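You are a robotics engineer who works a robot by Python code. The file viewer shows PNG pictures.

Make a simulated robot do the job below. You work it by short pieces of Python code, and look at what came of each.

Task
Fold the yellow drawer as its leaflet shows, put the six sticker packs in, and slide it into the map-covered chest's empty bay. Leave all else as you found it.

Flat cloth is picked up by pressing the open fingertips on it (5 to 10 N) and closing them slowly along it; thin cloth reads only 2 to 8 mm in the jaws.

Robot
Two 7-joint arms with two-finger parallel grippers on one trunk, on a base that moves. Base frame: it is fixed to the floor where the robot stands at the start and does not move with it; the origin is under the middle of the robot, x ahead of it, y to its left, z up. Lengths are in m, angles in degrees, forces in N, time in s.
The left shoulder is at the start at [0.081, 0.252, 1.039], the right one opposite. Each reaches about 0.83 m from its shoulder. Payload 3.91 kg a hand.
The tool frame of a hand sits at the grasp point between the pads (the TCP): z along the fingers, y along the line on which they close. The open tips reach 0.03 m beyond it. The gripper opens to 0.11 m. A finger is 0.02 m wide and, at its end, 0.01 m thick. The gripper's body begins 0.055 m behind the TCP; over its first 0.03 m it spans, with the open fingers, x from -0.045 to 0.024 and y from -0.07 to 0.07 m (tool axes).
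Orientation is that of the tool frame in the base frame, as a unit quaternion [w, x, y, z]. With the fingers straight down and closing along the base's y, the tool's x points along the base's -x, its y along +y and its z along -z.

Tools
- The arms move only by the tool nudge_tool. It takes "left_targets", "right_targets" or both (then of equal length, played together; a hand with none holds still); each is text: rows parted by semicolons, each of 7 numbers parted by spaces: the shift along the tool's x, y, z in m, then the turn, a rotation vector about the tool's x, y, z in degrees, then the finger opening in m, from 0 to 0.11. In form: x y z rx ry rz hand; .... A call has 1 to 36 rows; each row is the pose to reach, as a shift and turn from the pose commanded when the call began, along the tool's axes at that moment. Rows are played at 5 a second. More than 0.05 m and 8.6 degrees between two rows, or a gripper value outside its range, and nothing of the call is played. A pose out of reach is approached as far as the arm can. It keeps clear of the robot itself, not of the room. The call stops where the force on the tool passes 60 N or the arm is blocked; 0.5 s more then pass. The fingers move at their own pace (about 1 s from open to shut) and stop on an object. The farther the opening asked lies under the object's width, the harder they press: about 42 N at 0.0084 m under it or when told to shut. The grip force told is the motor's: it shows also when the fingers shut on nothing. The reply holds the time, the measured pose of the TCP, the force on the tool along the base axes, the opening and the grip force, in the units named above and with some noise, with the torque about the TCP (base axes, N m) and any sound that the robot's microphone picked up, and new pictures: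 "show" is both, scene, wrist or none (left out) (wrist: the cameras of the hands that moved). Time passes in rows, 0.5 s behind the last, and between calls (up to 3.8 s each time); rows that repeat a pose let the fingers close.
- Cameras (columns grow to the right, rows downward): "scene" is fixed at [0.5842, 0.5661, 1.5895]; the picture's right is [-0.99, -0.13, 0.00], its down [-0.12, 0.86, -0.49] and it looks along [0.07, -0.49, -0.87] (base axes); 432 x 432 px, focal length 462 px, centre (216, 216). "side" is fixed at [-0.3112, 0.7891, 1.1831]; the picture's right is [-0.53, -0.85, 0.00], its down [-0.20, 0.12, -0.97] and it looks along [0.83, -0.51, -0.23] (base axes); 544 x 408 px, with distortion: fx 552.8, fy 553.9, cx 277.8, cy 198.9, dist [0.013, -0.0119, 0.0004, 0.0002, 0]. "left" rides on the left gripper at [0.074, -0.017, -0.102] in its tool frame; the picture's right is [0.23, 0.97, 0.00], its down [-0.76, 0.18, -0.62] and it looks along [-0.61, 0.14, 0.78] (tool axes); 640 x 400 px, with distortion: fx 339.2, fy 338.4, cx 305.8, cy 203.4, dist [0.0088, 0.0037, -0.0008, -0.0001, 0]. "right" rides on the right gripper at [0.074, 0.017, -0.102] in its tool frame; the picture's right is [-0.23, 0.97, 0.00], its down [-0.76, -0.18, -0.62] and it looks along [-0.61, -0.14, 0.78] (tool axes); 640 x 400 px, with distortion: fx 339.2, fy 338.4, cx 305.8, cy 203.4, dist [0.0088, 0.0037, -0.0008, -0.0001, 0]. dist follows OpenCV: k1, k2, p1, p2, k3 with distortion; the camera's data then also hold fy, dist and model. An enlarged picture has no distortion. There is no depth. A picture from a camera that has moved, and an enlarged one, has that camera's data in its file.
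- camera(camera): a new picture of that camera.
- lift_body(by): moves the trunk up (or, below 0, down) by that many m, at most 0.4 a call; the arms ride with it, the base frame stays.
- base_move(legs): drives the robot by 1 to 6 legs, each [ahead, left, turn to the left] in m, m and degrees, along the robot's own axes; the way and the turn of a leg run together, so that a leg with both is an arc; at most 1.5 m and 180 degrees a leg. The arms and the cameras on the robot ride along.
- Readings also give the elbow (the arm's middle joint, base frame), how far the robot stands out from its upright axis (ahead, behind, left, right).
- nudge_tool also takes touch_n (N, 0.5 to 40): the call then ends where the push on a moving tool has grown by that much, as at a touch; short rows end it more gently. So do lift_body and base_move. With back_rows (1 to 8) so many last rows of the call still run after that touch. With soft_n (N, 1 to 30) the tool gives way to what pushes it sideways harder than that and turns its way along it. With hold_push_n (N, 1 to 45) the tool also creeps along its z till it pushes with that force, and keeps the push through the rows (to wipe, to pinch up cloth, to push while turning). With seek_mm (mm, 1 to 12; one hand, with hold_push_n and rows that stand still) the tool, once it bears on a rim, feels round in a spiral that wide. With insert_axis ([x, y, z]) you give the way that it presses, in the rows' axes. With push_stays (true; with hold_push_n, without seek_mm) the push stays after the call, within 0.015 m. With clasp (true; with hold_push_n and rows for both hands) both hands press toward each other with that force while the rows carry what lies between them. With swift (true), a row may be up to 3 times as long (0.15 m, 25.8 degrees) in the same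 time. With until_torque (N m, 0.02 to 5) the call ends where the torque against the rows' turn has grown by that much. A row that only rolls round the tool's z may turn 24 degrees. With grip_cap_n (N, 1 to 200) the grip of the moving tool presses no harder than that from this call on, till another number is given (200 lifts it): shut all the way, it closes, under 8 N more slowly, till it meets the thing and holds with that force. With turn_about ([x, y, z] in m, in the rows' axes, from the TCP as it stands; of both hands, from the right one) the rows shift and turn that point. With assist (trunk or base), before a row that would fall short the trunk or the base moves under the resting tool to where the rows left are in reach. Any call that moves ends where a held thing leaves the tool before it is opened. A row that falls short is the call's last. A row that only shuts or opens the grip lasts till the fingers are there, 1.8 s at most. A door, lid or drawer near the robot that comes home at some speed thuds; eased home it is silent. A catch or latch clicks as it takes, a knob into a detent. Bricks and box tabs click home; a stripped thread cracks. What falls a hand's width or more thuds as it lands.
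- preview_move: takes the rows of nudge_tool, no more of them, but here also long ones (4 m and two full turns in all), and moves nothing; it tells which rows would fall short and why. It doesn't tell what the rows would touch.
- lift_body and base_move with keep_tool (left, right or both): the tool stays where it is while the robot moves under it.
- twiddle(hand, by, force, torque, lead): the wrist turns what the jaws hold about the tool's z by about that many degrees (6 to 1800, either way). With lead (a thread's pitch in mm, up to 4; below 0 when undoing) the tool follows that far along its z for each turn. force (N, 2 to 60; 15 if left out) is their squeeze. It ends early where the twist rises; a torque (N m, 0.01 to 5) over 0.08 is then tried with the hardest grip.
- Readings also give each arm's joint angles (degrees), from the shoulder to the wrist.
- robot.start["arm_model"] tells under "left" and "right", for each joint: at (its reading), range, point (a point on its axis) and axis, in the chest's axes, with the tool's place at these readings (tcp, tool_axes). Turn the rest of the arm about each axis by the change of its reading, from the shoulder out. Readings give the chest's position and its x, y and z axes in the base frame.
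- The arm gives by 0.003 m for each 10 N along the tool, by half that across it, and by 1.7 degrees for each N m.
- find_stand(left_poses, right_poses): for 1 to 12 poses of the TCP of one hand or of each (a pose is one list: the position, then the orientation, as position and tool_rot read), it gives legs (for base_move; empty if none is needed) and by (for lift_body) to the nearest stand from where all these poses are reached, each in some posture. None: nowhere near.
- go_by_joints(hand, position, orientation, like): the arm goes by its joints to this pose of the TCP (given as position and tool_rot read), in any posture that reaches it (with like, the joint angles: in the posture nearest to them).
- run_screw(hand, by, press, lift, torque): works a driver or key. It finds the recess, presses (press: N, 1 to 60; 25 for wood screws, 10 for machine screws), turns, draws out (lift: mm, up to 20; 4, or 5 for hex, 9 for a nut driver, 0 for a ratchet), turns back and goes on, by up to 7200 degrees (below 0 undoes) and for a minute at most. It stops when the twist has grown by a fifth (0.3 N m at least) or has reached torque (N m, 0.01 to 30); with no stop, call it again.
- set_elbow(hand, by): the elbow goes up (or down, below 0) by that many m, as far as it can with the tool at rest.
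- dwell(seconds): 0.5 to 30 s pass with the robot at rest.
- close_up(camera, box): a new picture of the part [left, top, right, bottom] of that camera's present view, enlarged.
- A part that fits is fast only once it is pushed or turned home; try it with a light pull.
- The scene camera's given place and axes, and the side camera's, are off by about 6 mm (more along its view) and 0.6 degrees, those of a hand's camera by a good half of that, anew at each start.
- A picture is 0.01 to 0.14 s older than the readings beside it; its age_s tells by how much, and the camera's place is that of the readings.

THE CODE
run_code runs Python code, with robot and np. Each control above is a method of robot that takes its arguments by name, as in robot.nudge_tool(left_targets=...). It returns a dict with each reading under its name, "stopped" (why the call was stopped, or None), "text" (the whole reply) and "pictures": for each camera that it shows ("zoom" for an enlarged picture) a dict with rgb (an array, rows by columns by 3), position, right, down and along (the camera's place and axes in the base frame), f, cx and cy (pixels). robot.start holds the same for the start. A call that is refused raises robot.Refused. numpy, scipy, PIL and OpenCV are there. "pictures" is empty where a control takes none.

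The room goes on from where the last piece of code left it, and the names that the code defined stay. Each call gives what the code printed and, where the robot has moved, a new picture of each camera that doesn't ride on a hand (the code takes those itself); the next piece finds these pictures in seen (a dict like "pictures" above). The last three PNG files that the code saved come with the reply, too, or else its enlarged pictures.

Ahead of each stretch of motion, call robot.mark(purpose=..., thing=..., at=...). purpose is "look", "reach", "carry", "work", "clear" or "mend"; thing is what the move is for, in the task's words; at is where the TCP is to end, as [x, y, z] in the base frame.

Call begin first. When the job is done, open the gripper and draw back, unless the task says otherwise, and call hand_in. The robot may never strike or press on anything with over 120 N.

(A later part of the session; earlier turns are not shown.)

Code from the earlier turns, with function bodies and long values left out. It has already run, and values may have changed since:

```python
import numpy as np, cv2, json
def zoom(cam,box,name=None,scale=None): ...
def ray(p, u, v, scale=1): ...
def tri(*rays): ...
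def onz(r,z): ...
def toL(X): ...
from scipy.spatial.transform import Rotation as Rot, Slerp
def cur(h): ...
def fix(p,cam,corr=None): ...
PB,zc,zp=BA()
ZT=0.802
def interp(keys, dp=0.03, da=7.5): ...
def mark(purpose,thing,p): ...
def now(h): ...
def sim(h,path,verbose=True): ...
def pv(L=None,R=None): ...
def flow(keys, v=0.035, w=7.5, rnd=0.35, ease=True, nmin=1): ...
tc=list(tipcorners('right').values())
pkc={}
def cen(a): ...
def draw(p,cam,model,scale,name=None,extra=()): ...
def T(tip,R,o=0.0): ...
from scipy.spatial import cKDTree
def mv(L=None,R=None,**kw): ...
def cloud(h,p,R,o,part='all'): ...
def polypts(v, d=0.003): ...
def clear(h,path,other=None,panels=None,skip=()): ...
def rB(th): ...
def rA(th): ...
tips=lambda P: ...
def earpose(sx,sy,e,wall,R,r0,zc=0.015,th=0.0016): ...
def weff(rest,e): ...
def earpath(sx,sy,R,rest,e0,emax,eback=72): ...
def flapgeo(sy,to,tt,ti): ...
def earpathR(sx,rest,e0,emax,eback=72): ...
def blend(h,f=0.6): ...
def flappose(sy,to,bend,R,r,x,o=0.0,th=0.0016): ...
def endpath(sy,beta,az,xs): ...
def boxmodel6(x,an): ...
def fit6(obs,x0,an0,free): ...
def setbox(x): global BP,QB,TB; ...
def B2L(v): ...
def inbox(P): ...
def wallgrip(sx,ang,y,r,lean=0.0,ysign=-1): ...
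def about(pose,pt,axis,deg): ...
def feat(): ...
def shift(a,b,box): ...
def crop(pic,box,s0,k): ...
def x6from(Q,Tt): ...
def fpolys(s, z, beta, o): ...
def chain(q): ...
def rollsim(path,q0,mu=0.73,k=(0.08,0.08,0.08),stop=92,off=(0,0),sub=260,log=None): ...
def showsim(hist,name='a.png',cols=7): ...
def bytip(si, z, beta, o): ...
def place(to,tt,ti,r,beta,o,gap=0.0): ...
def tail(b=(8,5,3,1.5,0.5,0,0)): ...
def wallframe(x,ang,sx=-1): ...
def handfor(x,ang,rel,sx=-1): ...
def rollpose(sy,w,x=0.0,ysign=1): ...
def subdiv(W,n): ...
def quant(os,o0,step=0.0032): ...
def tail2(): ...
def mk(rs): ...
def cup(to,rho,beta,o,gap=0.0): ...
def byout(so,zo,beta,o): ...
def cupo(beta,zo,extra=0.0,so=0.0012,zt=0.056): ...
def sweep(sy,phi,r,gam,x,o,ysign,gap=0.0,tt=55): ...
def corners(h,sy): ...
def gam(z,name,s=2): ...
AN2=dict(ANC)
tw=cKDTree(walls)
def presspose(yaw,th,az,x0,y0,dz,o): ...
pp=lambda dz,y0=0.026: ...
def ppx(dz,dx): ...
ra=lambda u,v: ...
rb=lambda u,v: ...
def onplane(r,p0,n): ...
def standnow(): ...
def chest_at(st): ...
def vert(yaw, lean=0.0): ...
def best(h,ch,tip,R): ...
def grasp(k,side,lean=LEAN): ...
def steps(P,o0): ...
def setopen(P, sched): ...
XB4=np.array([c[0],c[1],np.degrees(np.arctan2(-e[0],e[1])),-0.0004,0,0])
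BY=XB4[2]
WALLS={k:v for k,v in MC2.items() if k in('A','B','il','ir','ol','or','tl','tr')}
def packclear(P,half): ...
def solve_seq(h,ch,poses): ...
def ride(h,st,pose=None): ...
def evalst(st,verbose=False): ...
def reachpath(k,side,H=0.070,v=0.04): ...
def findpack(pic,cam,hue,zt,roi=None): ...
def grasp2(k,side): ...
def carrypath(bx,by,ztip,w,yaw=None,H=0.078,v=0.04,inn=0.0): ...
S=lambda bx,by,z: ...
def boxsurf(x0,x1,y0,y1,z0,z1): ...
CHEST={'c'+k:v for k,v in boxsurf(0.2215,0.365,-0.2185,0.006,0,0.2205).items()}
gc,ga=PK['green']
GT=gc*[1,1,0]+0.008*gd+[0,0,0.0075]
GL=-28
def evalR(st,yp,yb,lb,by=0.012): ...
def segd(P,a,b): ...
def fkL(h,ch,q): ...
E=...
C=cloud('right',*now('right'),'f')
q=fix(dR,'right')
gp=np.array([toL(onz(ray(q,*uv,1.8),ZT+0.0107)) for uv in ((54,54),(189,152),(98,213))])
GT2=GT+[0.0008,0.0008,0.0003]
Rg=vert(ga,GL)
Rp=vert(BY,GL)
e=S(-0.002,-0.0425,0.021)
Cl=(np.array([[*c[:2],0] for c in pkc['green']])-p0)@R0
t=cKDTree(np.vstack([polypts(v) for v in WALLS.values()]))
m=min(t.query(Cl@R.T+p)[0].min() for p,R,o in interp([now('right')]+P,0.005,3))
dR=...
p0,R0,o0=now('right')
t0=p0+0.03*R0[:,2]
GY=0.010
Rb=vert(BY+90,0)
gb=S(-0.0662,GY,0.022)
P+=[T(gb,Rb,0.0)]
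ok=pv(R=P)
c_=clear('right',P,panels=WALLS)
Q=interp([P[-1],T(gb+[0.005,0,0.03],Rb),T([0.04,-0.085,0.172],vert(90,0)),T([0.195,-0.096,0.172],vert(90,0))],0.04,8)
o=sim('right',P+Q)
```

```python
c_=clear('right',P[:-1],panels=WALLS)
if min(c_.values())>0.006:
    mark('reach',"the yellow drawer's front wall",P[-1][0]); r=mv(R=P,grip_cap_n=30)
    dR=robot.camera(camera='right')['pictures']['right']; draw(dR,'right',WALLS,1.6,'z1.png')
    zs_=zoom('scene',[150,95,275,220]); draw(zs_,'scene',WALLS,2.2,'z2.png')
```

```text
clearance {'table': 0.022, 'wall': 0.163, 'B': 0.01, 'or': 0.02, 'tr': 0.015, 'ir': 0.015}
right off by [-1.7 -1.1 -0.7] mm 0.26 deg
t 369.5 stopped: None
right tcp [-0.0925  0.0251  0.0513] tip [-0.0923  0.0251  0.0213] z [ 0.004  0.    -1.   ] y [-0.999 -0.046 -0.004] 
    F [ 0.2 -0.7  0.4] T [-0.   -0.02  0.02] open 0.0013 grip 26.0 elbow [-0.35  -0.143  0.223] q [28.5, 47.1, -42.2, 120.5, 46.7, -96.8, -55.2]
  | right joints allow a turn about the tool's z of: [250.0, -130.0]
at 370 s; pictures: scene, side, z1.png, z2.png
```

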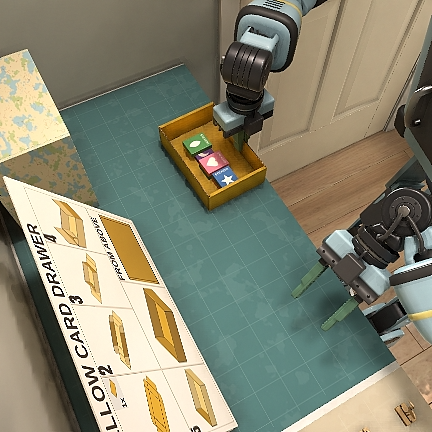

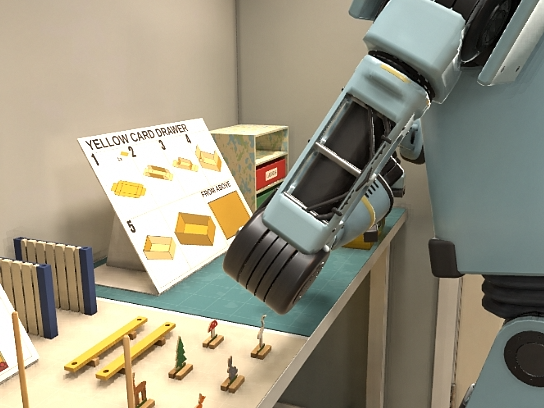

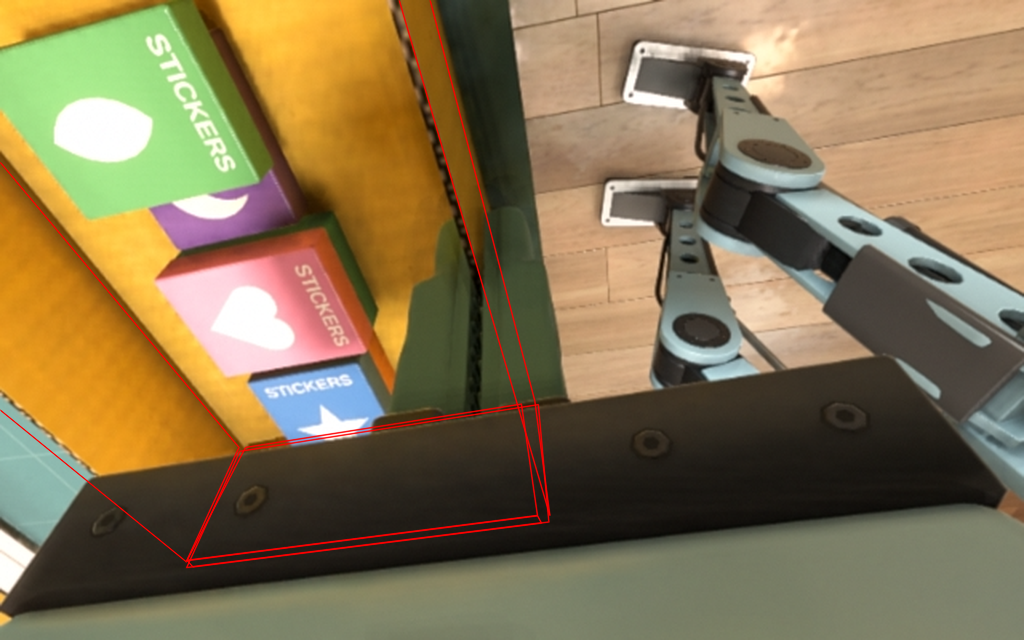

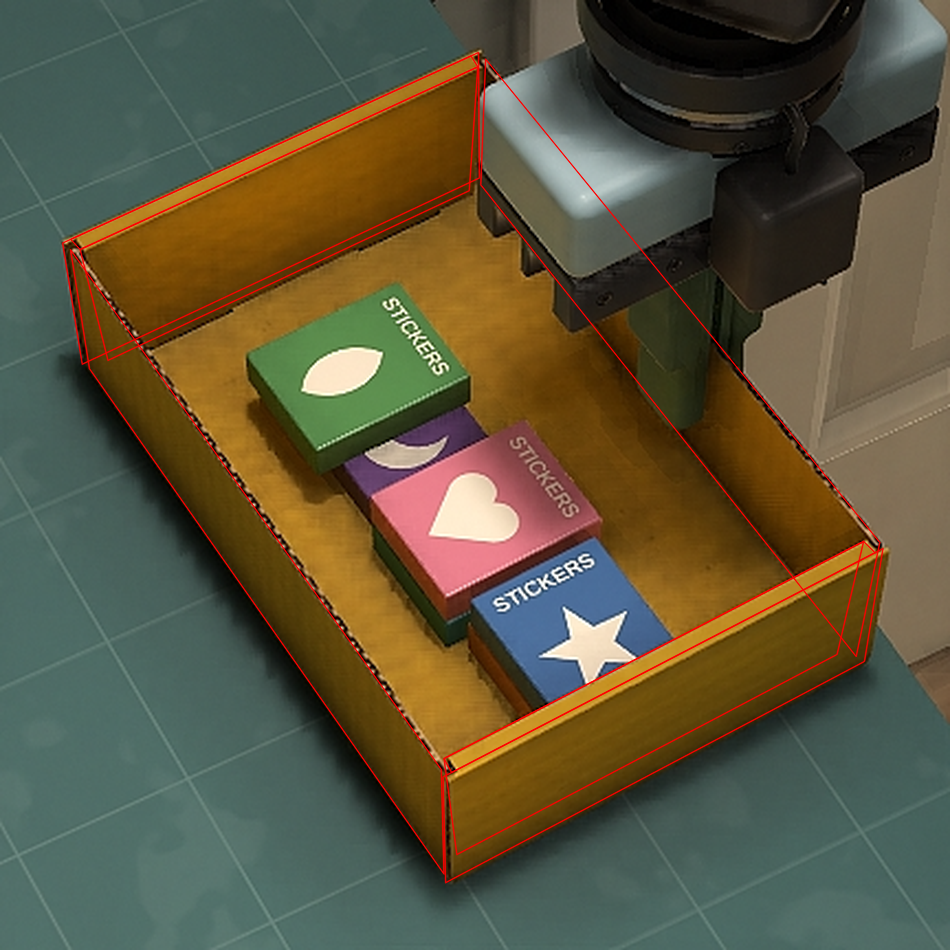

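```python
XB5=XB4.copy(); XB5[0]-=0.0013; setbox(XB5); MC5=boxmodel6(XB5,{**AN2,'B':90}); pm,Rm=cur('right'); HB={k:(v-pm)@Rm for k,v in MC5.items()}; pic0=dR
p0,R0,_=now('right'); t0=p0+0.03*R0[:,2]
def pitch(R,a): return Rot.from_euler('y',-a,degrees=True).as_matrix()@R
P=[T(t0+[dx,0,dz],pitch(R0,a),0.0) for dx,dz,a in ((0,0.0015,0.5),(0,0.004,1.2),(0,0.008,1.8),(0.001,0.014,2),(0.003,0.022,2),(0.005,0.028,2),(0.006,0.031,2))]
mark('carry',"the yellow drawer, to the chest's empty bay",P[-1][0]); r=mv(R=P)
def held():
    pm,Rm=cur('right'); return {k:v@Rm.T+pm for k,v in HB.items() if k in WALLS}
dR=robot.camera(camera='right')['pictures']['right']; draw(dR,'right',held(),1.6,'z1.png')
zs_=zoom('scene',[145,88,275,218]); draw(zs_,'scene',held(),2.2,'z2.png')
zd_=zoom('side',[340,180,430,248],'z0.png',1.8)
```

```text
right off by [-1.7  1.6 -1.3] mm 0.21 deg
t 371.2 stopped: None
right tcp [-0.0875  0.0278  0.0817] tip [-0.0863  0.0278  0.0517] z [ 0.038  0.    -0.999] y [-0.998 -0.046 -0.038] 
    F [-0.1  0.2 -1.5] T [0.   0.12 0.  ] open 0.0013 grip 26.1 elbow [-0.345 -0.15   0.232] q [30.4, 48.1, -40.3, 124.4, 48.9, -99.5, -53.5]
  | right joints allow a turn about the tool's z of: [240.0, -130.0]
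at 371 s; pictures: scene, side, z1.png, z2.png, z0.png
```

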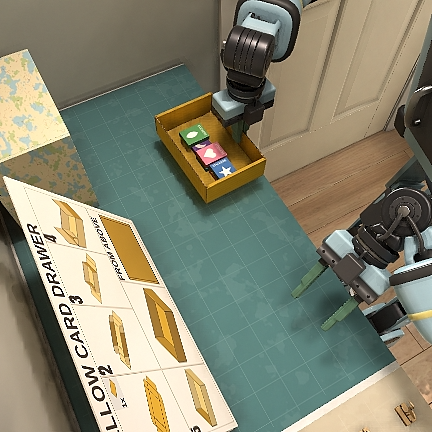

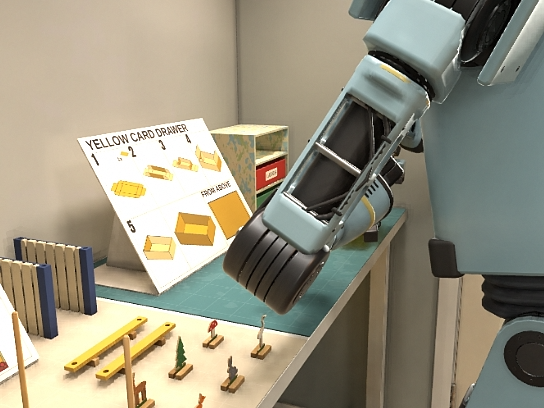

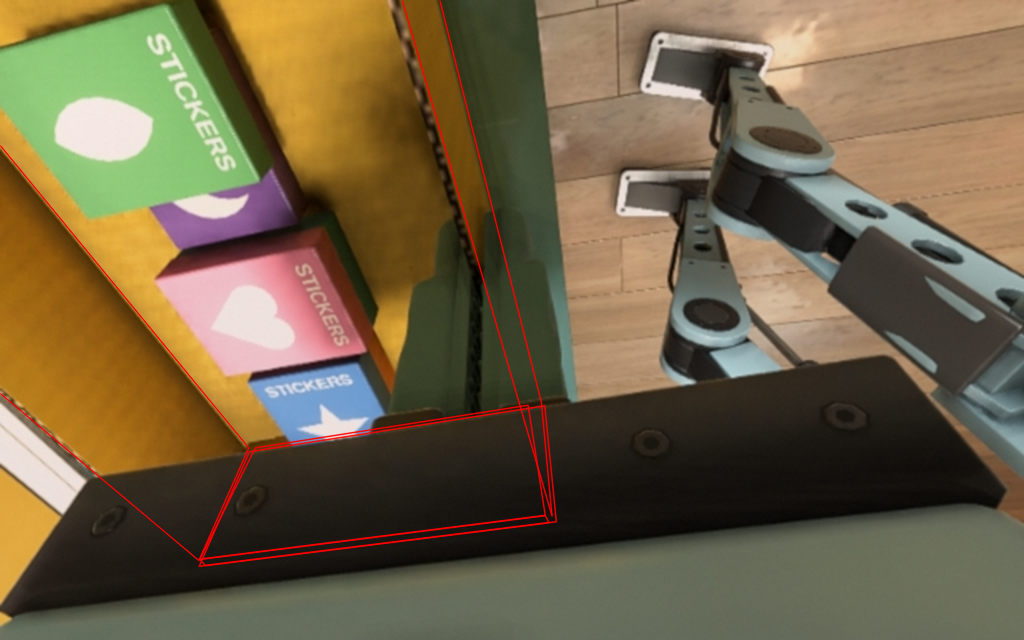

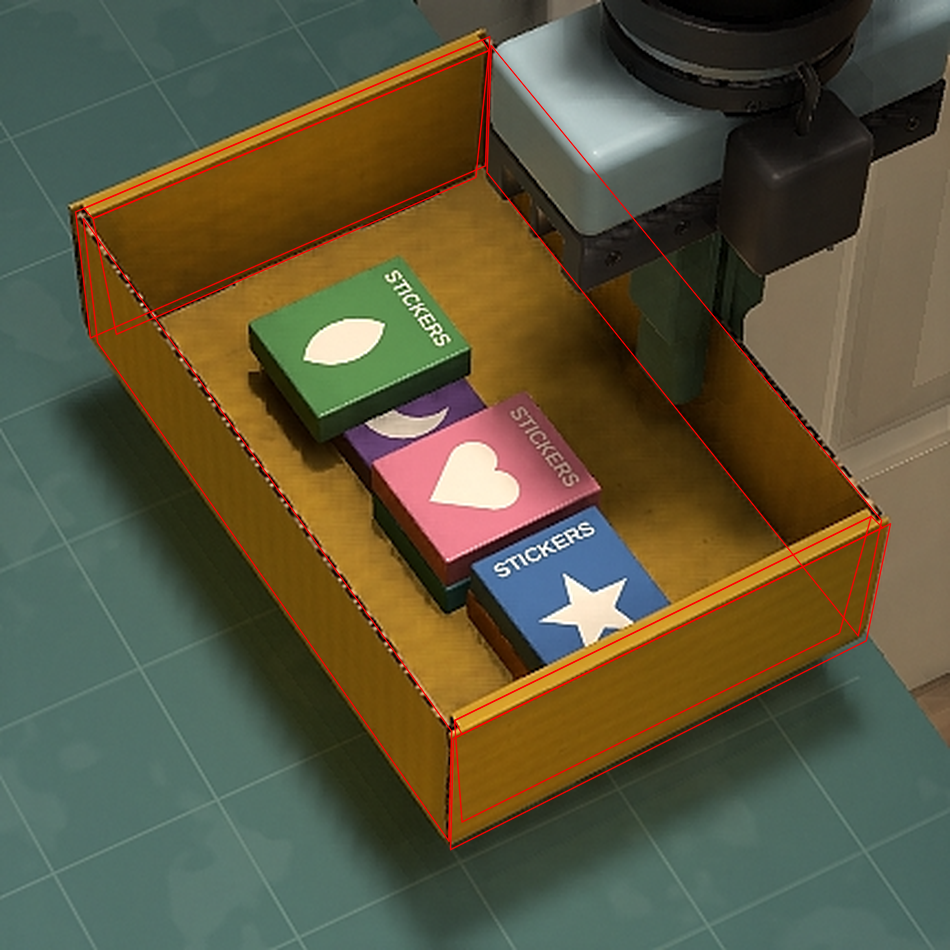

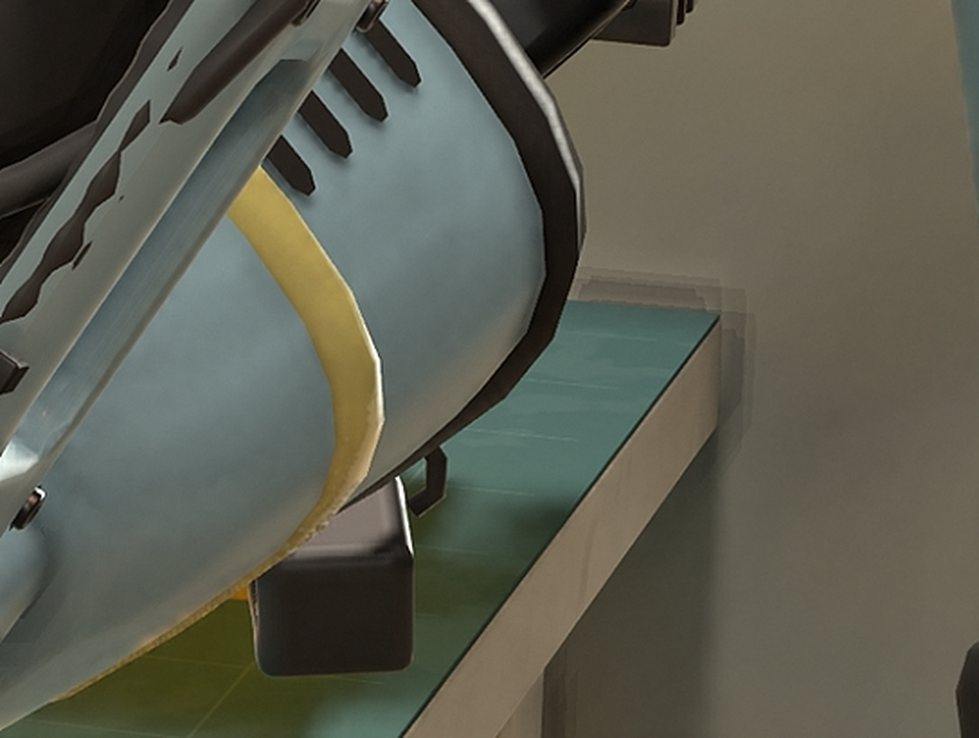

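```python
p0,R0,_=now('right'); t0=p0+0.03*R0[:,2]; Rq=vert(89.5,0); PRE=np.array([0.0775,-0.097,0.175])
P=flow([now('right'),T([-0.02,-0.03,0.125],vert(91,0)),T([0.045,-0.088,0.171],Rq),T(PRE-[0.004,0,0],Rq)],v=0.022,rnd=0.8)+[T(PRE,Rq)]
P=[(p,R,0.0) for p,R,o in P]; ok=pv(R=P); c_=clear('right',P,panels=CHEST)
Hh=np.vstack([polypts(v) for k,v in HB.items() if k in WALLS]); t=cKDTree(np.vstack([polypts(v) for v in CHEST.values()])); m=min(t.query(Hh[::5]@R.T+p)[0].min() for p,R,o in P); print(len(P),'drawer to chest',m)
if ok and m>0.008:
    mark('carry',"the yellow drawer, to the chest's empty bay",P[-1][0]); r=mv(R=P)
    BAY={'bay':np.array([[0.2226,0.0005,0.148],[0.2209,-0.2118,0.148],[0.2209,-0.2118,0.215],[0.2226,0.0005,0.215]])}
    dR=robot.camera(camera='right')['pictures']['right']; draw(dR,'right',{**BAY},1.6,'z0.png')
    zs_=zoom('scene',[10,40,170,200]); draw(zs_,'scene',{**held(),**BAY},2.4,'z1.png')
    zd_=zoom('side',[235,112,326,180]); draw(zd_,'side',{**held(),**BAY},2.0,'z2.png')
```

```text
sim right 13 rows; end q [  63.   39.  -38.   85.   58. -111.  -76.] maxerr 0.0002 elbow y min -0.157 wrist y min -0.097 end elbow [-0.21 -0.14  0.3 ]
preview: every row is in reach
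clearance {'table': 0.055, 'wall': 0.069}
13 drawer to chest 0.010138393098296113
right off by [-0.1 -1.  -2.3] mm 0.29 deg
t 374.3 stopped: None
right tcp [ 0.0774 -0.098   0.2027] tip [ 0.0774 -0.0981  0.1727] z [ 0.002 -0.004 -1.   ] y [-1.     0.012 -0.002] 
    F [-0.2  0.7 -2.1] T [ 0.03  0.09 -0.01] open 0.0013 grip 26.4 elbow [-0.221 -0.163  0.329] q [68.8, 44.4, -49.7, 85.5, 65.9, -103.9, -72.2]
  | right joints allow a turn about the tool's z of: [250.0, -100.0]
at 374 s; pictures: scene, side, z0.png, z1.png, z2.png
```

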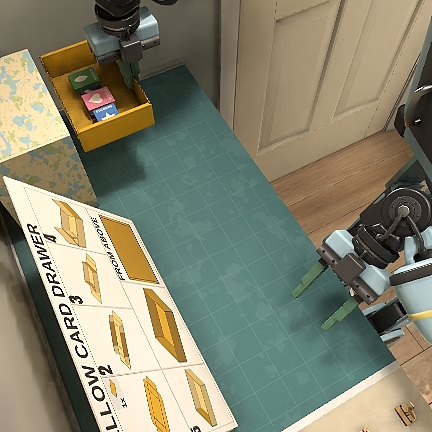

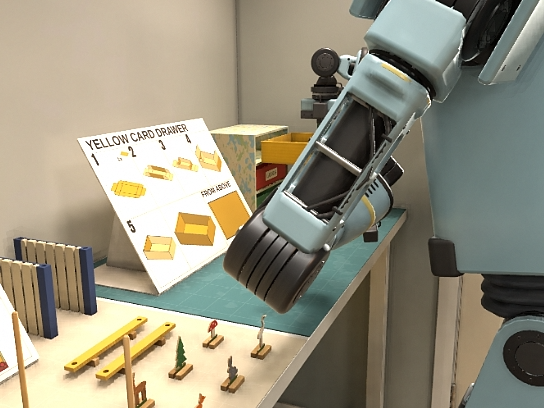

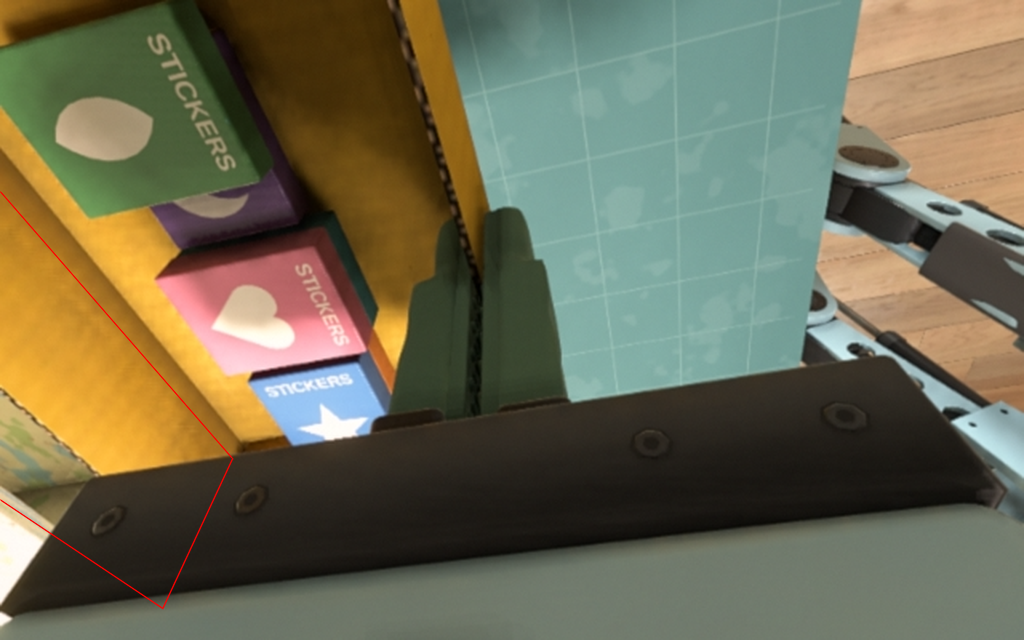

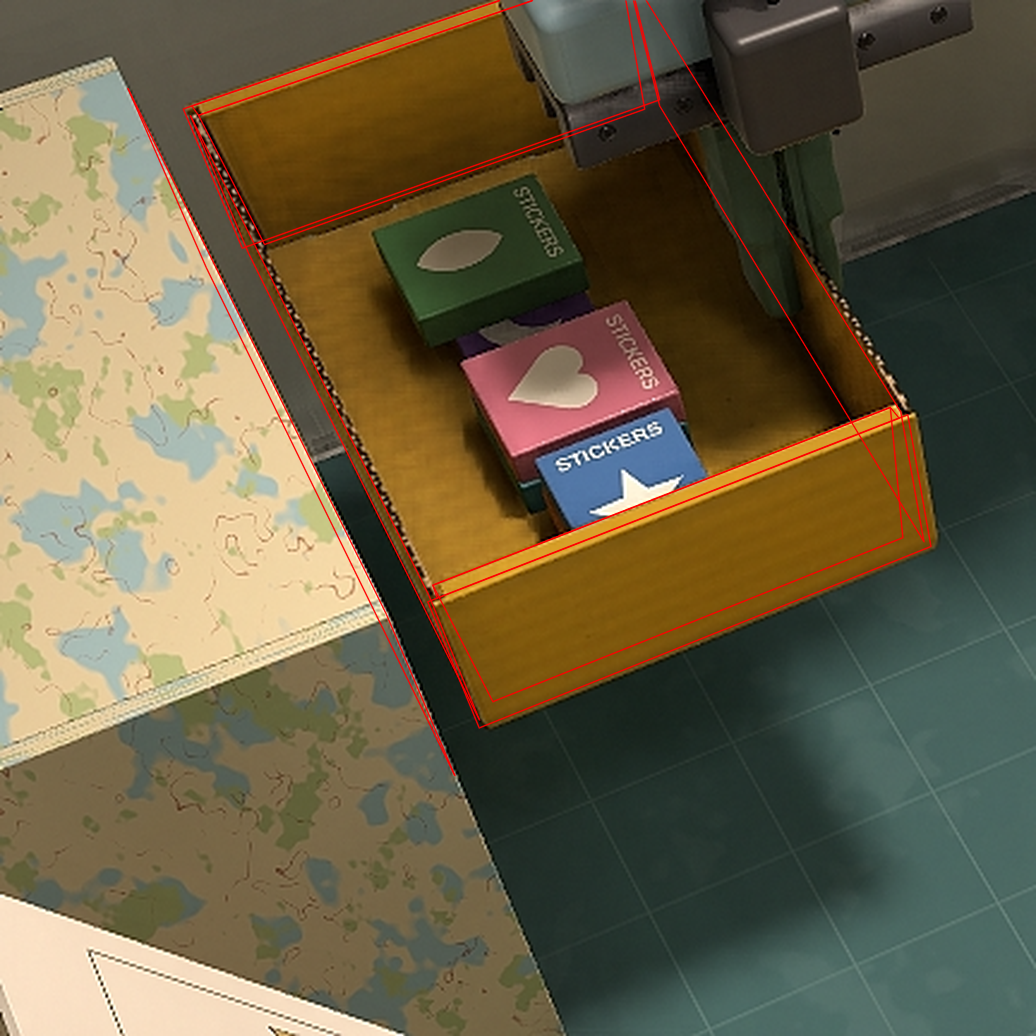

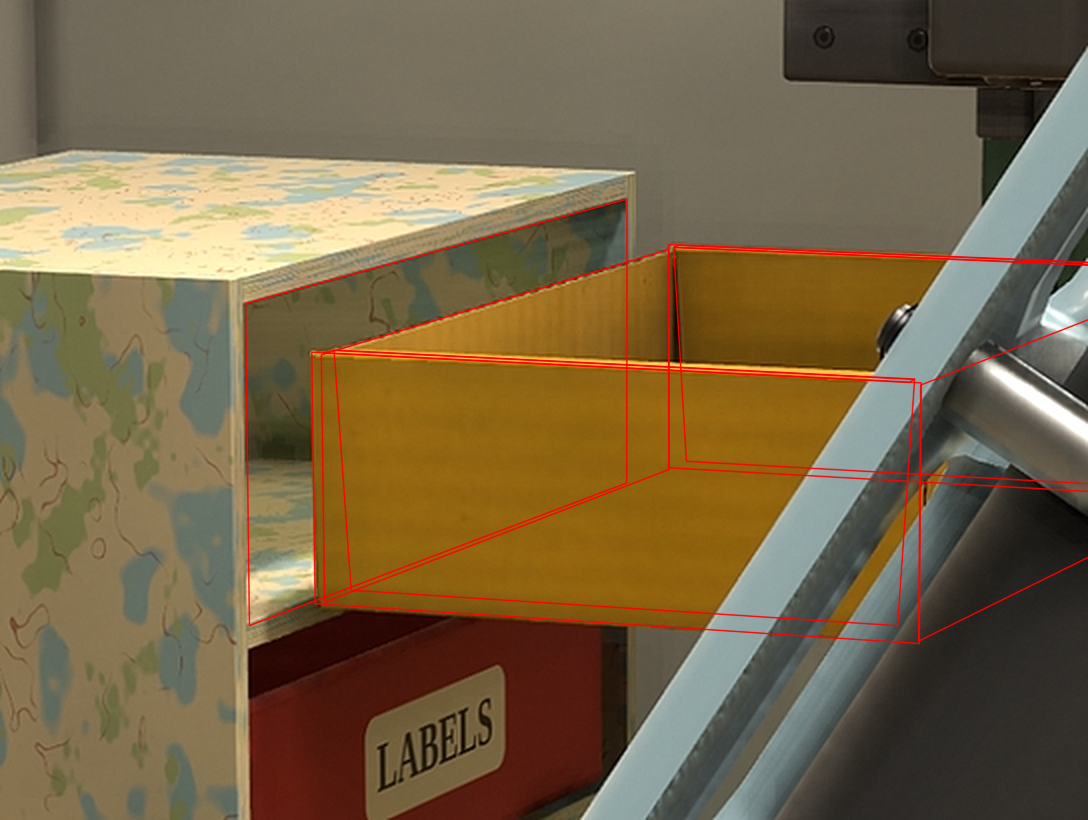

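```python
za=zoom('scene',[40,105,112,177]); gam(za,'z0.png',2.4)
zb=zoom('scene',[0,25,72,97]); gam(zb,'z1.png',2.4)
zc=zoom('side',[235,112,326,180]); gam(zc,'z2.png',2.0)
```

```text
at 374 s; pictures: z0.png, z1.png, z2.png
```

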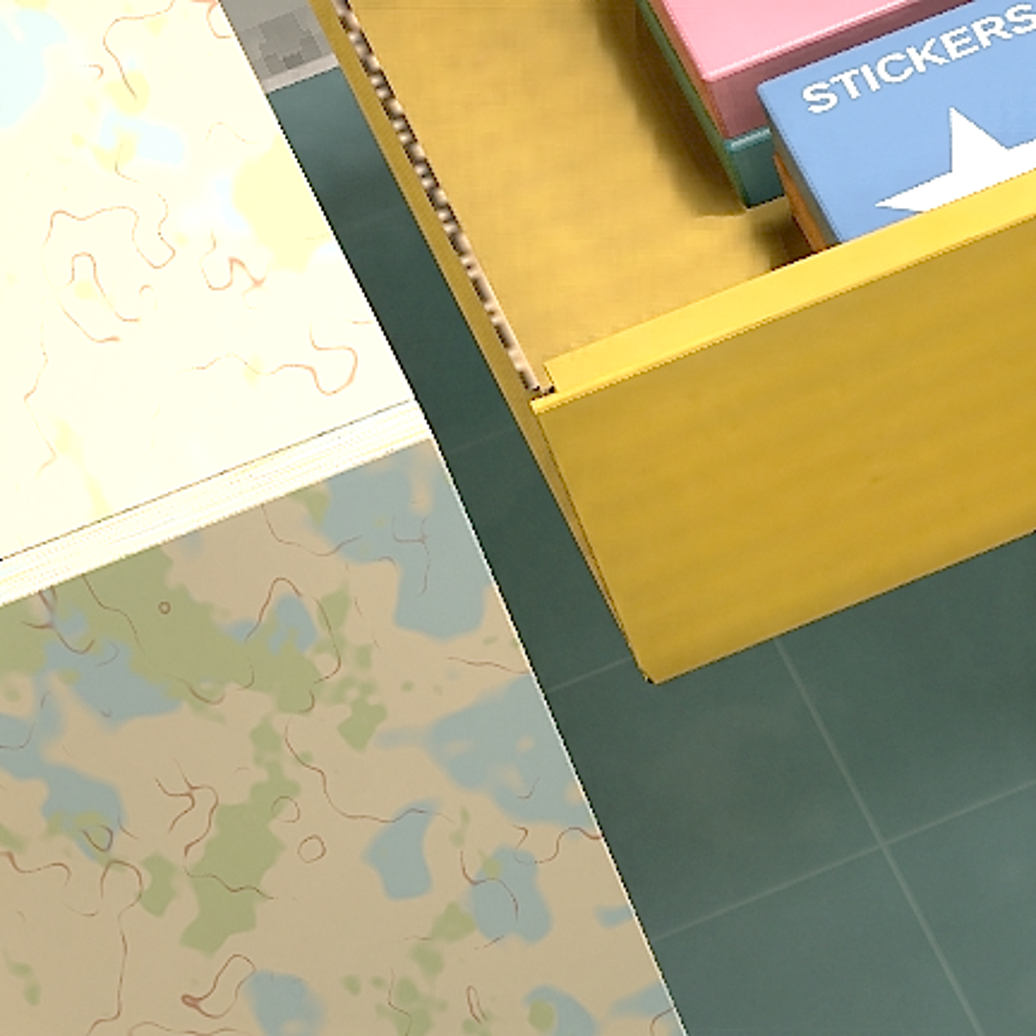

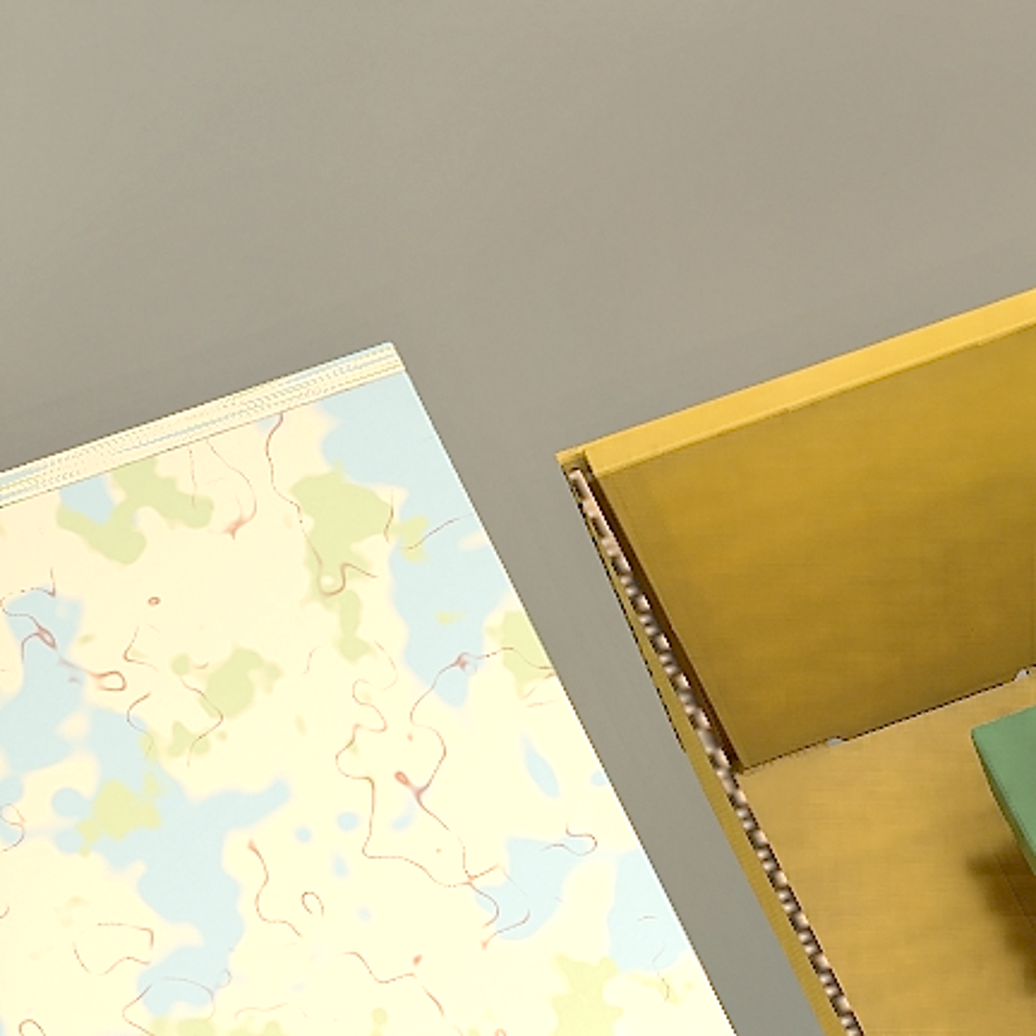

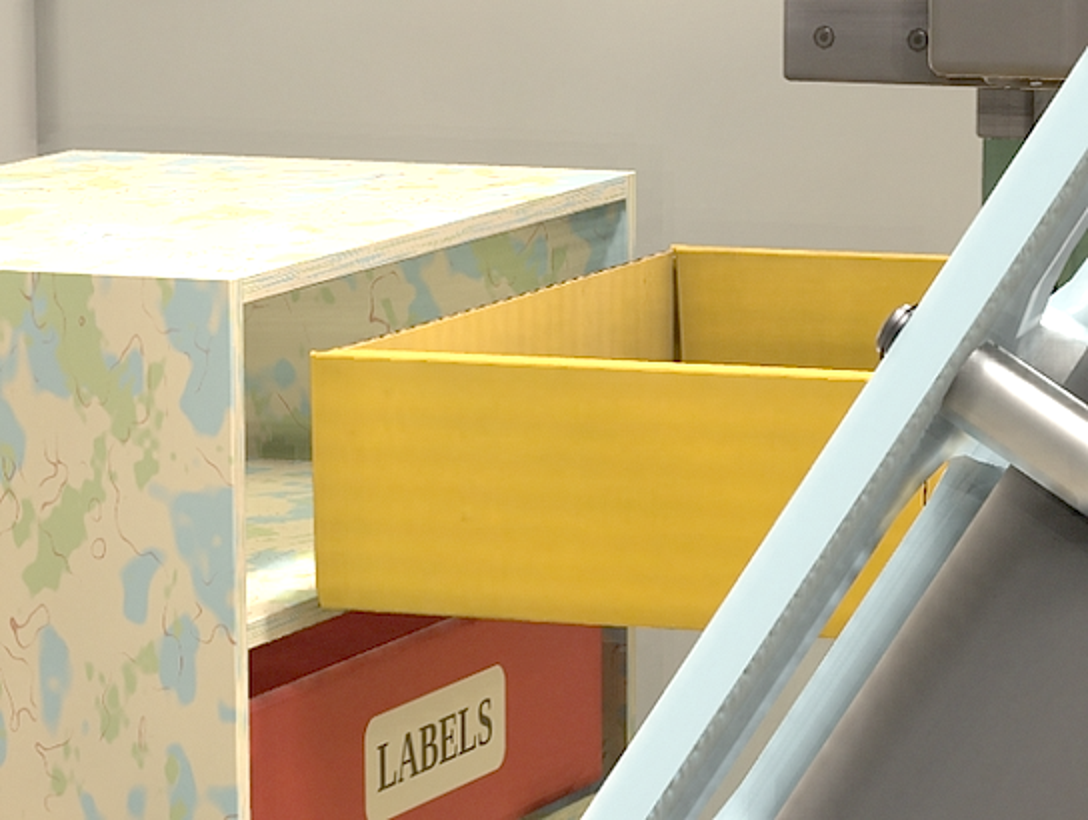

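```python
A_=fix(za,'scene'); B_=fix(zb,'scene'); C_=fix(zc,'side'); Z_=fix(zs_,'scene')
def t3(nm,r1,r2):
    X,e=tri(r1,r2); X=toL(X); print(nm,X.round(4),np.round(e,4)); return X
cL=t3('chest TL outer',ray(A_,431,436,2.4),ray(C_,233,281,2)); cR=t3('chest TR outer',ray(B_,391,342,2.4),ray(C_,635,171,2))
cLi=toL(onz(ray(A_,415,401,2.4),ZT+cL[2])); cRi=toL(onz(ray(B_,405,371,2.4),ZT+cR[2])); print('inner',cLi.round(4),cRi.round(4))
dL=t3('drawer FL top',ray(A_,535,413,2.4),ray(C_,311,353,2)); dLb=t3('drawer FL bottom',ray(A_,655,685,2.4),ray(C_,319,607,2)); dR_=t3('drawer FR top',ray(B_,555,454,2.4),ray(C_,674,243,2))
dN=toL(onz(ray(Z_,916,414,2.4),ZT+dL[2])); print('near left top',dN.round(4))
cLb=toL(onz(ray(A_,0,605,2.4),ZT+cL[2])); print('chest side dir',np.degrees(np.arctan2(*(cLb-cL)[1::-1])),'drawer side dir',np.degrees(np.arctan2(*(dL-dN)[1::-1])),'front dirs',np.degrees(np.arctan2(-(cL-cR)[0],(cL-cR)[1])),np.degrees(np.arctan2(-(dL-dR_)[0],(dL-dR_)[1])))
for nm,uv in dict(bayTL=(245,303),bayBL=(248,626)).items(): print(nm,onplane(ray(C_,*uv,2),cL,np.array([1,-0.008,0])).round(4))
print('gaps left',(cLi[1]-dL[1]).round(4),'right',(dR_[1]-cRi[1]).round(4))
```

```text
chest TL outer [0.2225 0.0067 0.2202] [0.0001 0.0001]
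chest TR outer [ 0.2213 -0.2183  0.2208] [0. 0.]
inner [0.2225 0.0013 0.2202] [ 0.2213 -0.2125  0.2208]
drawer FL top [ 0.2104 -0.0049  0.2046] [0.0001 0.0001]
drawer FL bottom [ 0.2093 -0.0059  0.1517] [0.0002 0.0002]
drawer FR top [ 0.2083 -0.2091  0.2052] [0.0004 0.0004]
near left top [ 0.0764 -0.0056  0.2046]
chest side dir -0.21746108145335682 drawer side dir 0.2844147725668681 front dirs -0.3197374307452941 -0.5834999495657888
bayTL [0.2225 0.0008 0.215 ]
bayBL [0.2225 0.0012 0.1479]
gaps left 0.0062 right 0.0034
at 374 s; pictures: none, as the robot has not moved
```

```python
p0,R0,_=now('right'); t0=p0+0.03*R0[:,2]; ux=np.array([1,-0.005,0]); b0=t0+[0,0.0012,0.003]
P=[T(t0+[0.002,0.0008,0.002],R0,0.0)]+[T(b0+ux*s,R0,0.0) for s in np.linspace(0.006,0.108,18)]
ok=pv(R=P); c_=clear('right',P,panels=CHEST)
if ok:
    mark('work',"the yellow drawer, slid into the chest's empty bay",P[-1][0]); r=mv(R=P,touch_n=4)
    zs_=zoom('scene',[0,30,160,190]); draw(zs_,'scene',{},2.4,'z1.png')
    zc=zoom('side',[235,112,326,180]); draw(zc,'side',{**held()},2.0,'z2.png')
    dR=robot.camera(camera='right')['pictures']['right']; draw(dR,'right',{},1.6,'z0.png')
```

```text
sim right 19 rows; end q [ 83.  24. -55.  46.  59. -98. -88.] maxerr 0.0003 elbow y min -0.158 wrist y min -0.096 end elbow [-0.12 -0.08  0.37]
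preview: every row is in reach
clearance {'table': 0.177, 'wall': 0.07, 'cf': 0.021, 'ct': 0.021}
right off by [-0.  -0.1 -2.3] mm 0.29 deg
t 379.4 stopped: None
right tcp [ 0.1855 -0.0964  0.2057] tip [ 0.1855 -0.0966  0.1757] z [ 0.002 -0.004 -1.   ] y [-1.     0.012 -0.002] 
    F [-0.7 -0.3  0.6] T [ 0.04  0.1  -0.04] open 0.0013 grip 26.3 elbow [-0.123 -0.08   0.368] q [82.5, 24.9, -54.2, 47.1, 58.8, -98.0, -87.5]
  | right joints allow a turn about the tool's z of: [270.0, -80.0]
at 379 s; pictures: scene, side, z1.png, z2.png, z0.png
```

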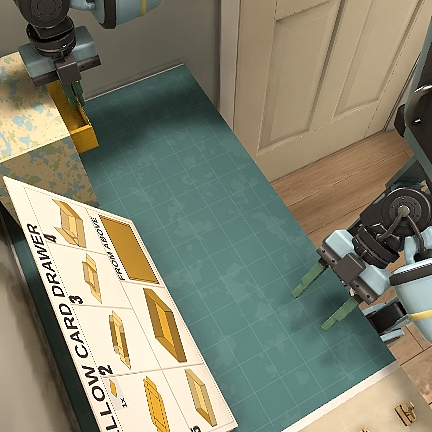

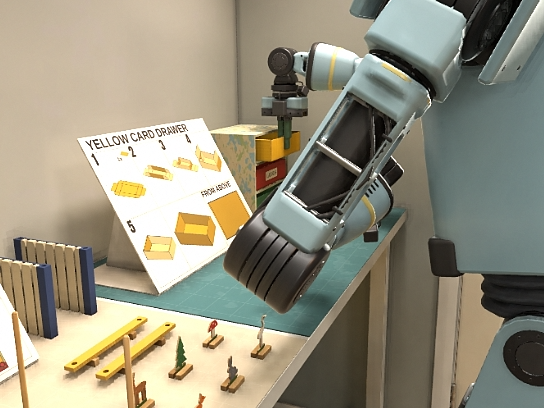

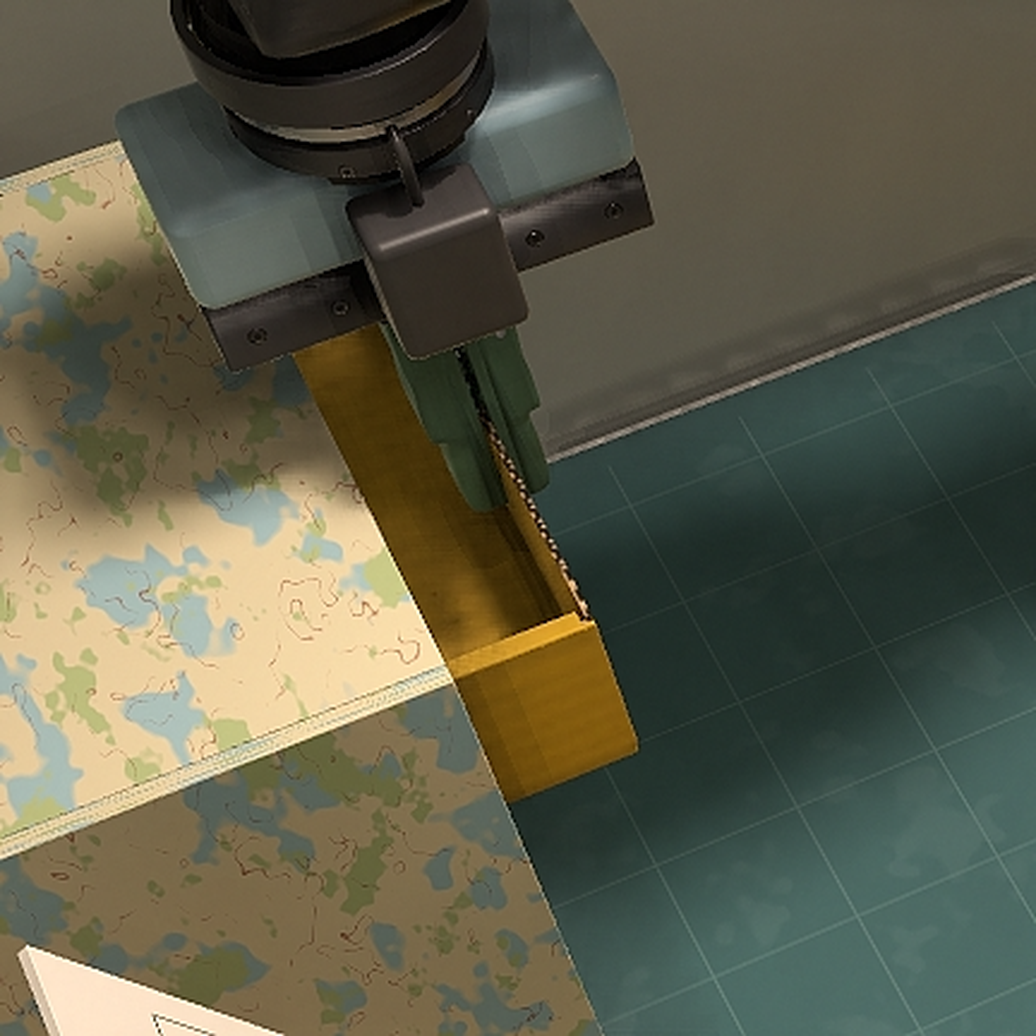

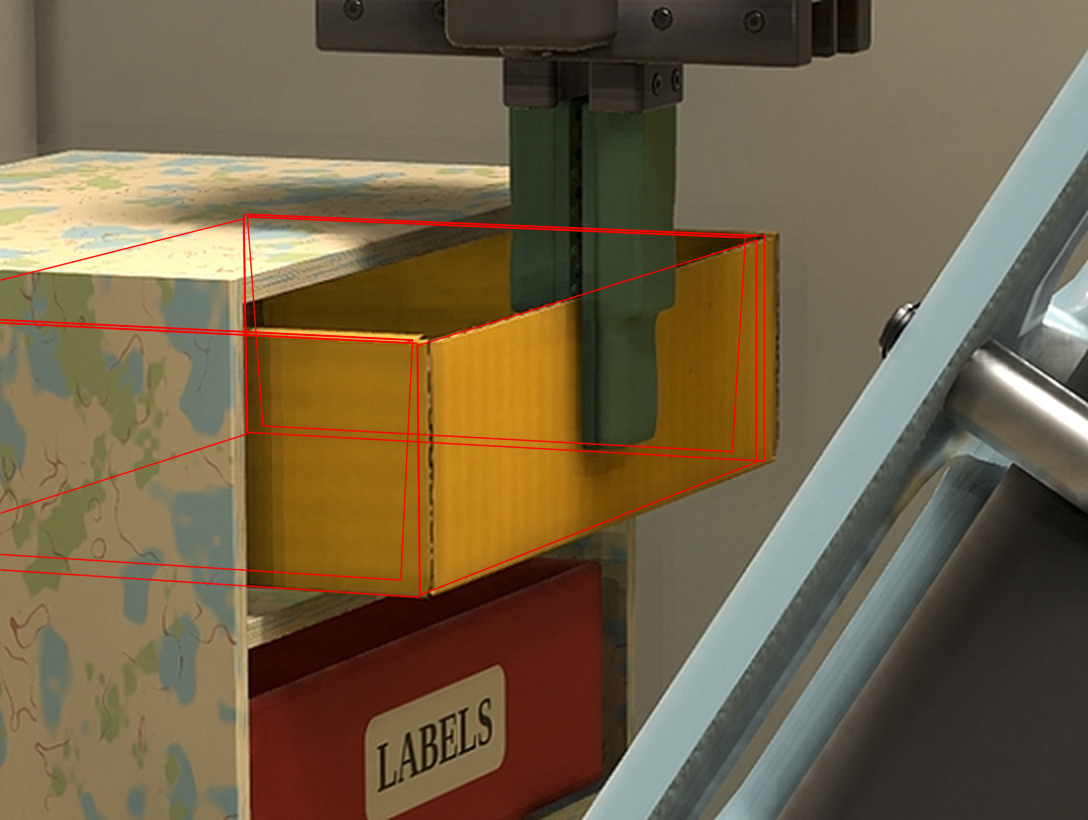

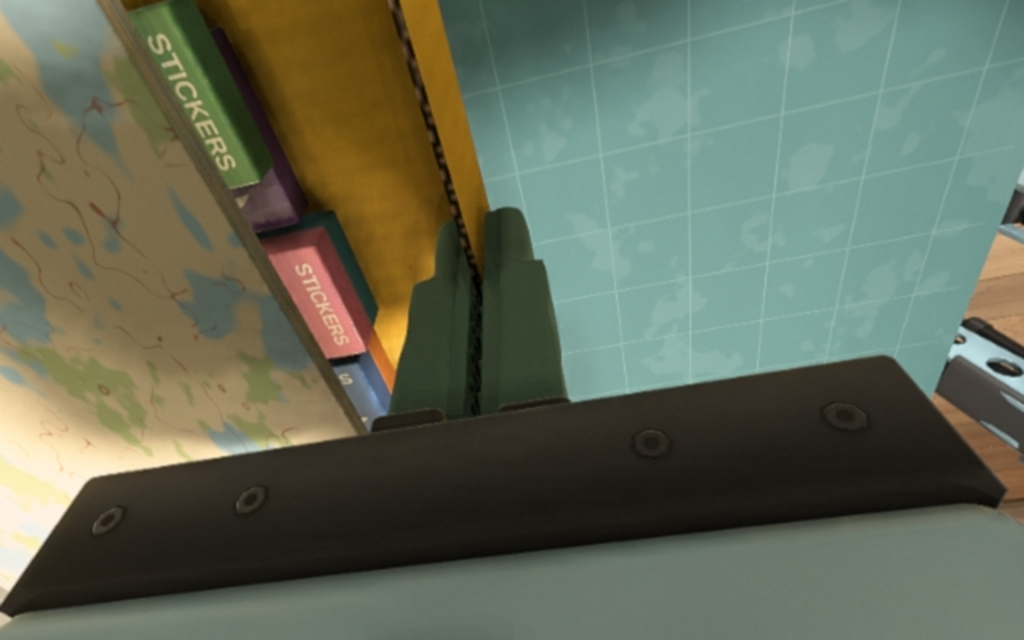

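```python
C_=fix(zc,'side'); print('red front right top',onplane(ray(C_,601,560,2),np.array([0,-0.2085,0]),np.array([0,1,0])).round(4),'yellow near-left bottom',onplane(ray(C_,428,598,2),np.array([0,-0.004,0]),np.array([0,1,0])).round(4))
p0,R0,_=now('right'); t0=p0+0.03*R0[:,2]; OO=0.012
d1=t0+[0.005,0,-0.0058]; Rt=pitch(R0,18)
def pushpose2(xf,z=0.170,y=-0.1045,R=Rt):
    p,_,_=T([0,y,z],R); F=cloud('right',p,R,OO,'f'); F=F[F[:,2]<0.2]; return (p+[xf-F[:,0].max(),0,0],R,OO)
PA=[T(t0+[0.002,0,-0.0015],R0,0.0),T(t0+[0.004,0,-0.0035],R0,0.0),T(t0+[0.005,0,-0.005],R0,0.0),T(d1,R0,0.0),T(d1,R0,OO)]
k=[T(d1,R0,OO),T(d1+[0,0,0.030],R0,OO),T(d1+[-0.003,-0.001,0.043],R0,OO),pushpose2(0.180,0.216,-0.101,pitch(R0,9)),pushpose2(0.177,0.195,-0.104,pitch(R0,15)),pushpose2(0.182)]
PB=[(p,R,OO) for p,R,o in flow(k,v=0.02,w=7,rnd=0.3)]
pe,Re,_=PA[-1]; DW={k:v@Re.T+pe+[0,0,-0.0023] for k,v in HB.items() if k in WALLS}
ok=pv(R=PA+PB); tw=cKDTree(np.vstack([polypts(v) for v in DW.values()])); tc=cKDTree(np.vstack([polypts(v) for v in CHEST.values()]))
fine=interp([PA[-1]]+PB,0.003,2); print('to drawer',[round(tw.query(cloud('right',p+[0,0,-0.0023],R,o,'f'))[0].min(),4) for p,R,o in fine[::3]],'to chest',min(tc.query(cloud('right',p,R,o))[0].min() for p,R,o in fine[::2]))
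E=pushpose2(0.226); C=cloud('right',*E); Ct=C[(C[:,2]>0.213)&(C[:,2]<0.223)]; print('x at top board',Ct[:,0].max())
o=sim('right',PA+PB+[E]); print([x[2][3].round(2) for x in o[::3]])
```

```text
red front right top [ 0.226  -0.2085  0.1297] yellow near-left bottom [ 0.1841 -0.004   0.1553]
Traceback (most recent call last):
  File "code179", line 8, in <module>
    k=[T(d1,R0,OO),T(d1+[0,0,0.030],R0,OO),T(d1+[-0.003,-0.001,0.043],R0,OO),pushpose2(0.180,0.216,-0.101,pitch(R0,9)),pushpose2(0.177,0.195,-0.104,pitch(R0,15)),pushpose2(0.182)]
                                                                             ~~~~~~~~~^^^^^^^^^^^^^^^^^^^^^^^^^^^^^^^^
  File "code179", line 6, in pushpose2
    p,_,_=T([0,y,z],R); F=cloud('right',p,R,OO,'f'); F=F[F[:,2]<0.2]; return (p+[xf-F[:,0].max(),0,0],R,OO)
                                                                                    ~~~~~~~~~~^^
ValueError: zero-size array to reduction operation maximum which has no identity
at 379 s; pictures: none, as the robot has not moved
```

```python
d1=t0+[0.005,0,-0.0068]
def pushpose2(xf,z=0.170,y=-0.1045,R=Rt):
    p,_,_=T([0,y,z],R); F=cloud('right',p,R,OO,'f'); F=F[F[:,2]<z+0.025]; return (p+[xf-F[:,0].max(),0,0],R,OO)
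PA=[T(t0+[0.002,0,-0.002],R0,0.0),T(t0+[0.004,0,-0.0042],R0,0.0),T(t0+[0.005,0,-0.0058],R0,0.0),T(d1,R0,0.0),T(d1,R0,OO)]
k=[T(d1,R0,OO),T(d1+[0,0,0.032],R0,OO),T(d1+[-0.002,-0.001,0.044],R0,OO),pushpose2(0.180,0.215,-0.101,pitch(R0,8)),pushpose2(0.177,0.195,-0.104,pitch(R0,15)),pushpose2(0.182)]
PB=[(p,R,OO) for p,R,o in flow(k,v=0.018,w=7,rnd=0.3)]
pe,Re,_=PA[-1]; DW={k:v@Re.T+pe+[0,0,-0.0023] for k,v in HB.items() if k in WALLS}; print('B',DW['B'].round(4))
ok=pv(R=PA+PB); tw=cKDTree(np.vstack([polypts(v) for v in DW.values()])); tc=cKDTree(np.vstack([polypts(v) for v in CHEST.values()]))
fine=interp([PA[-1]]+PB,0.003,2); dd=[round(float(tw.query(cloud('right',p+[0,0,-0.0023],R,o,'f'))[0].min()),4) for p,R,o in fine]; print('to drawer',dd,'to chest',min(tc.query(cloud('right',p,R,o))[0].min() for p,R,o in fine[::2]))
E=pushpose2(0.226); C=cloud('right',*E); Ct=C[(C[:,2]>0.213)&(C[:,2]<0.226)]; print('x at top board',Ct[:,0].max())
o=sim('right',PA+PB+[E]); print([x[2][3].round(2) for x in o[::3]])
```

```text
B [[ 0.1922 -0.0073  0.1488]
 [ 0.1924 -0.0073  0.2005]
 [ 0.1908 -0.2033  0.2005]
 [ 0.1906 -0.2033  0.1488]]
sim right 13 rows; end q [ 69.  40. -48.  77.  58. -85. -77.] maxerr 0.0003 elbow y min -0.144 wrist y min -0.105 end elbow [-0.2  -0.14  0.32]
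preview: every row is in reach
to drawer [0.0048, 0.0048, 0.0048, 0.0048, 0.0048, 0.0048, 0.0048, 0.0048, 0.0048, 0.0048, 0.0043, 0.0038, 0.0044, 0.0062, 0.0084, 0.0109, 0.0111, 0.0114, 0.0119, 0.0124, 0.013, 0.0136, 0.0133, 0.0134, 0.014, 0.0148, 0.0159, 0.0148, 0.0139, 0.0135, 0.0135, 0.0138, 0.014, 0.0135, 0.013, 0.0126, 0.0121, 0.0116, 0.0112, 0.0107, 0.0101, 0.0096] to chest 0.00991913643983611
x at top board 0.21880102304827628
sim right 14 rows; end q [ 74.  32. -50.  63.  56. -83. -83.] maxerr 0.0003 elbow y min -0.144 wrist y min -0.105 end elbow [-0.16 -0.11  0.34]
[array([-0.12, -0.08,  0.37]), array([-0.12, -0.07,  0.37]), array([-0.12, -0.07,  0.38]), array([-0.17, -0.13,  0.35]), array([-0.2 , -0.14,  0.32])]
at 379 s; pictures: scene, side
```

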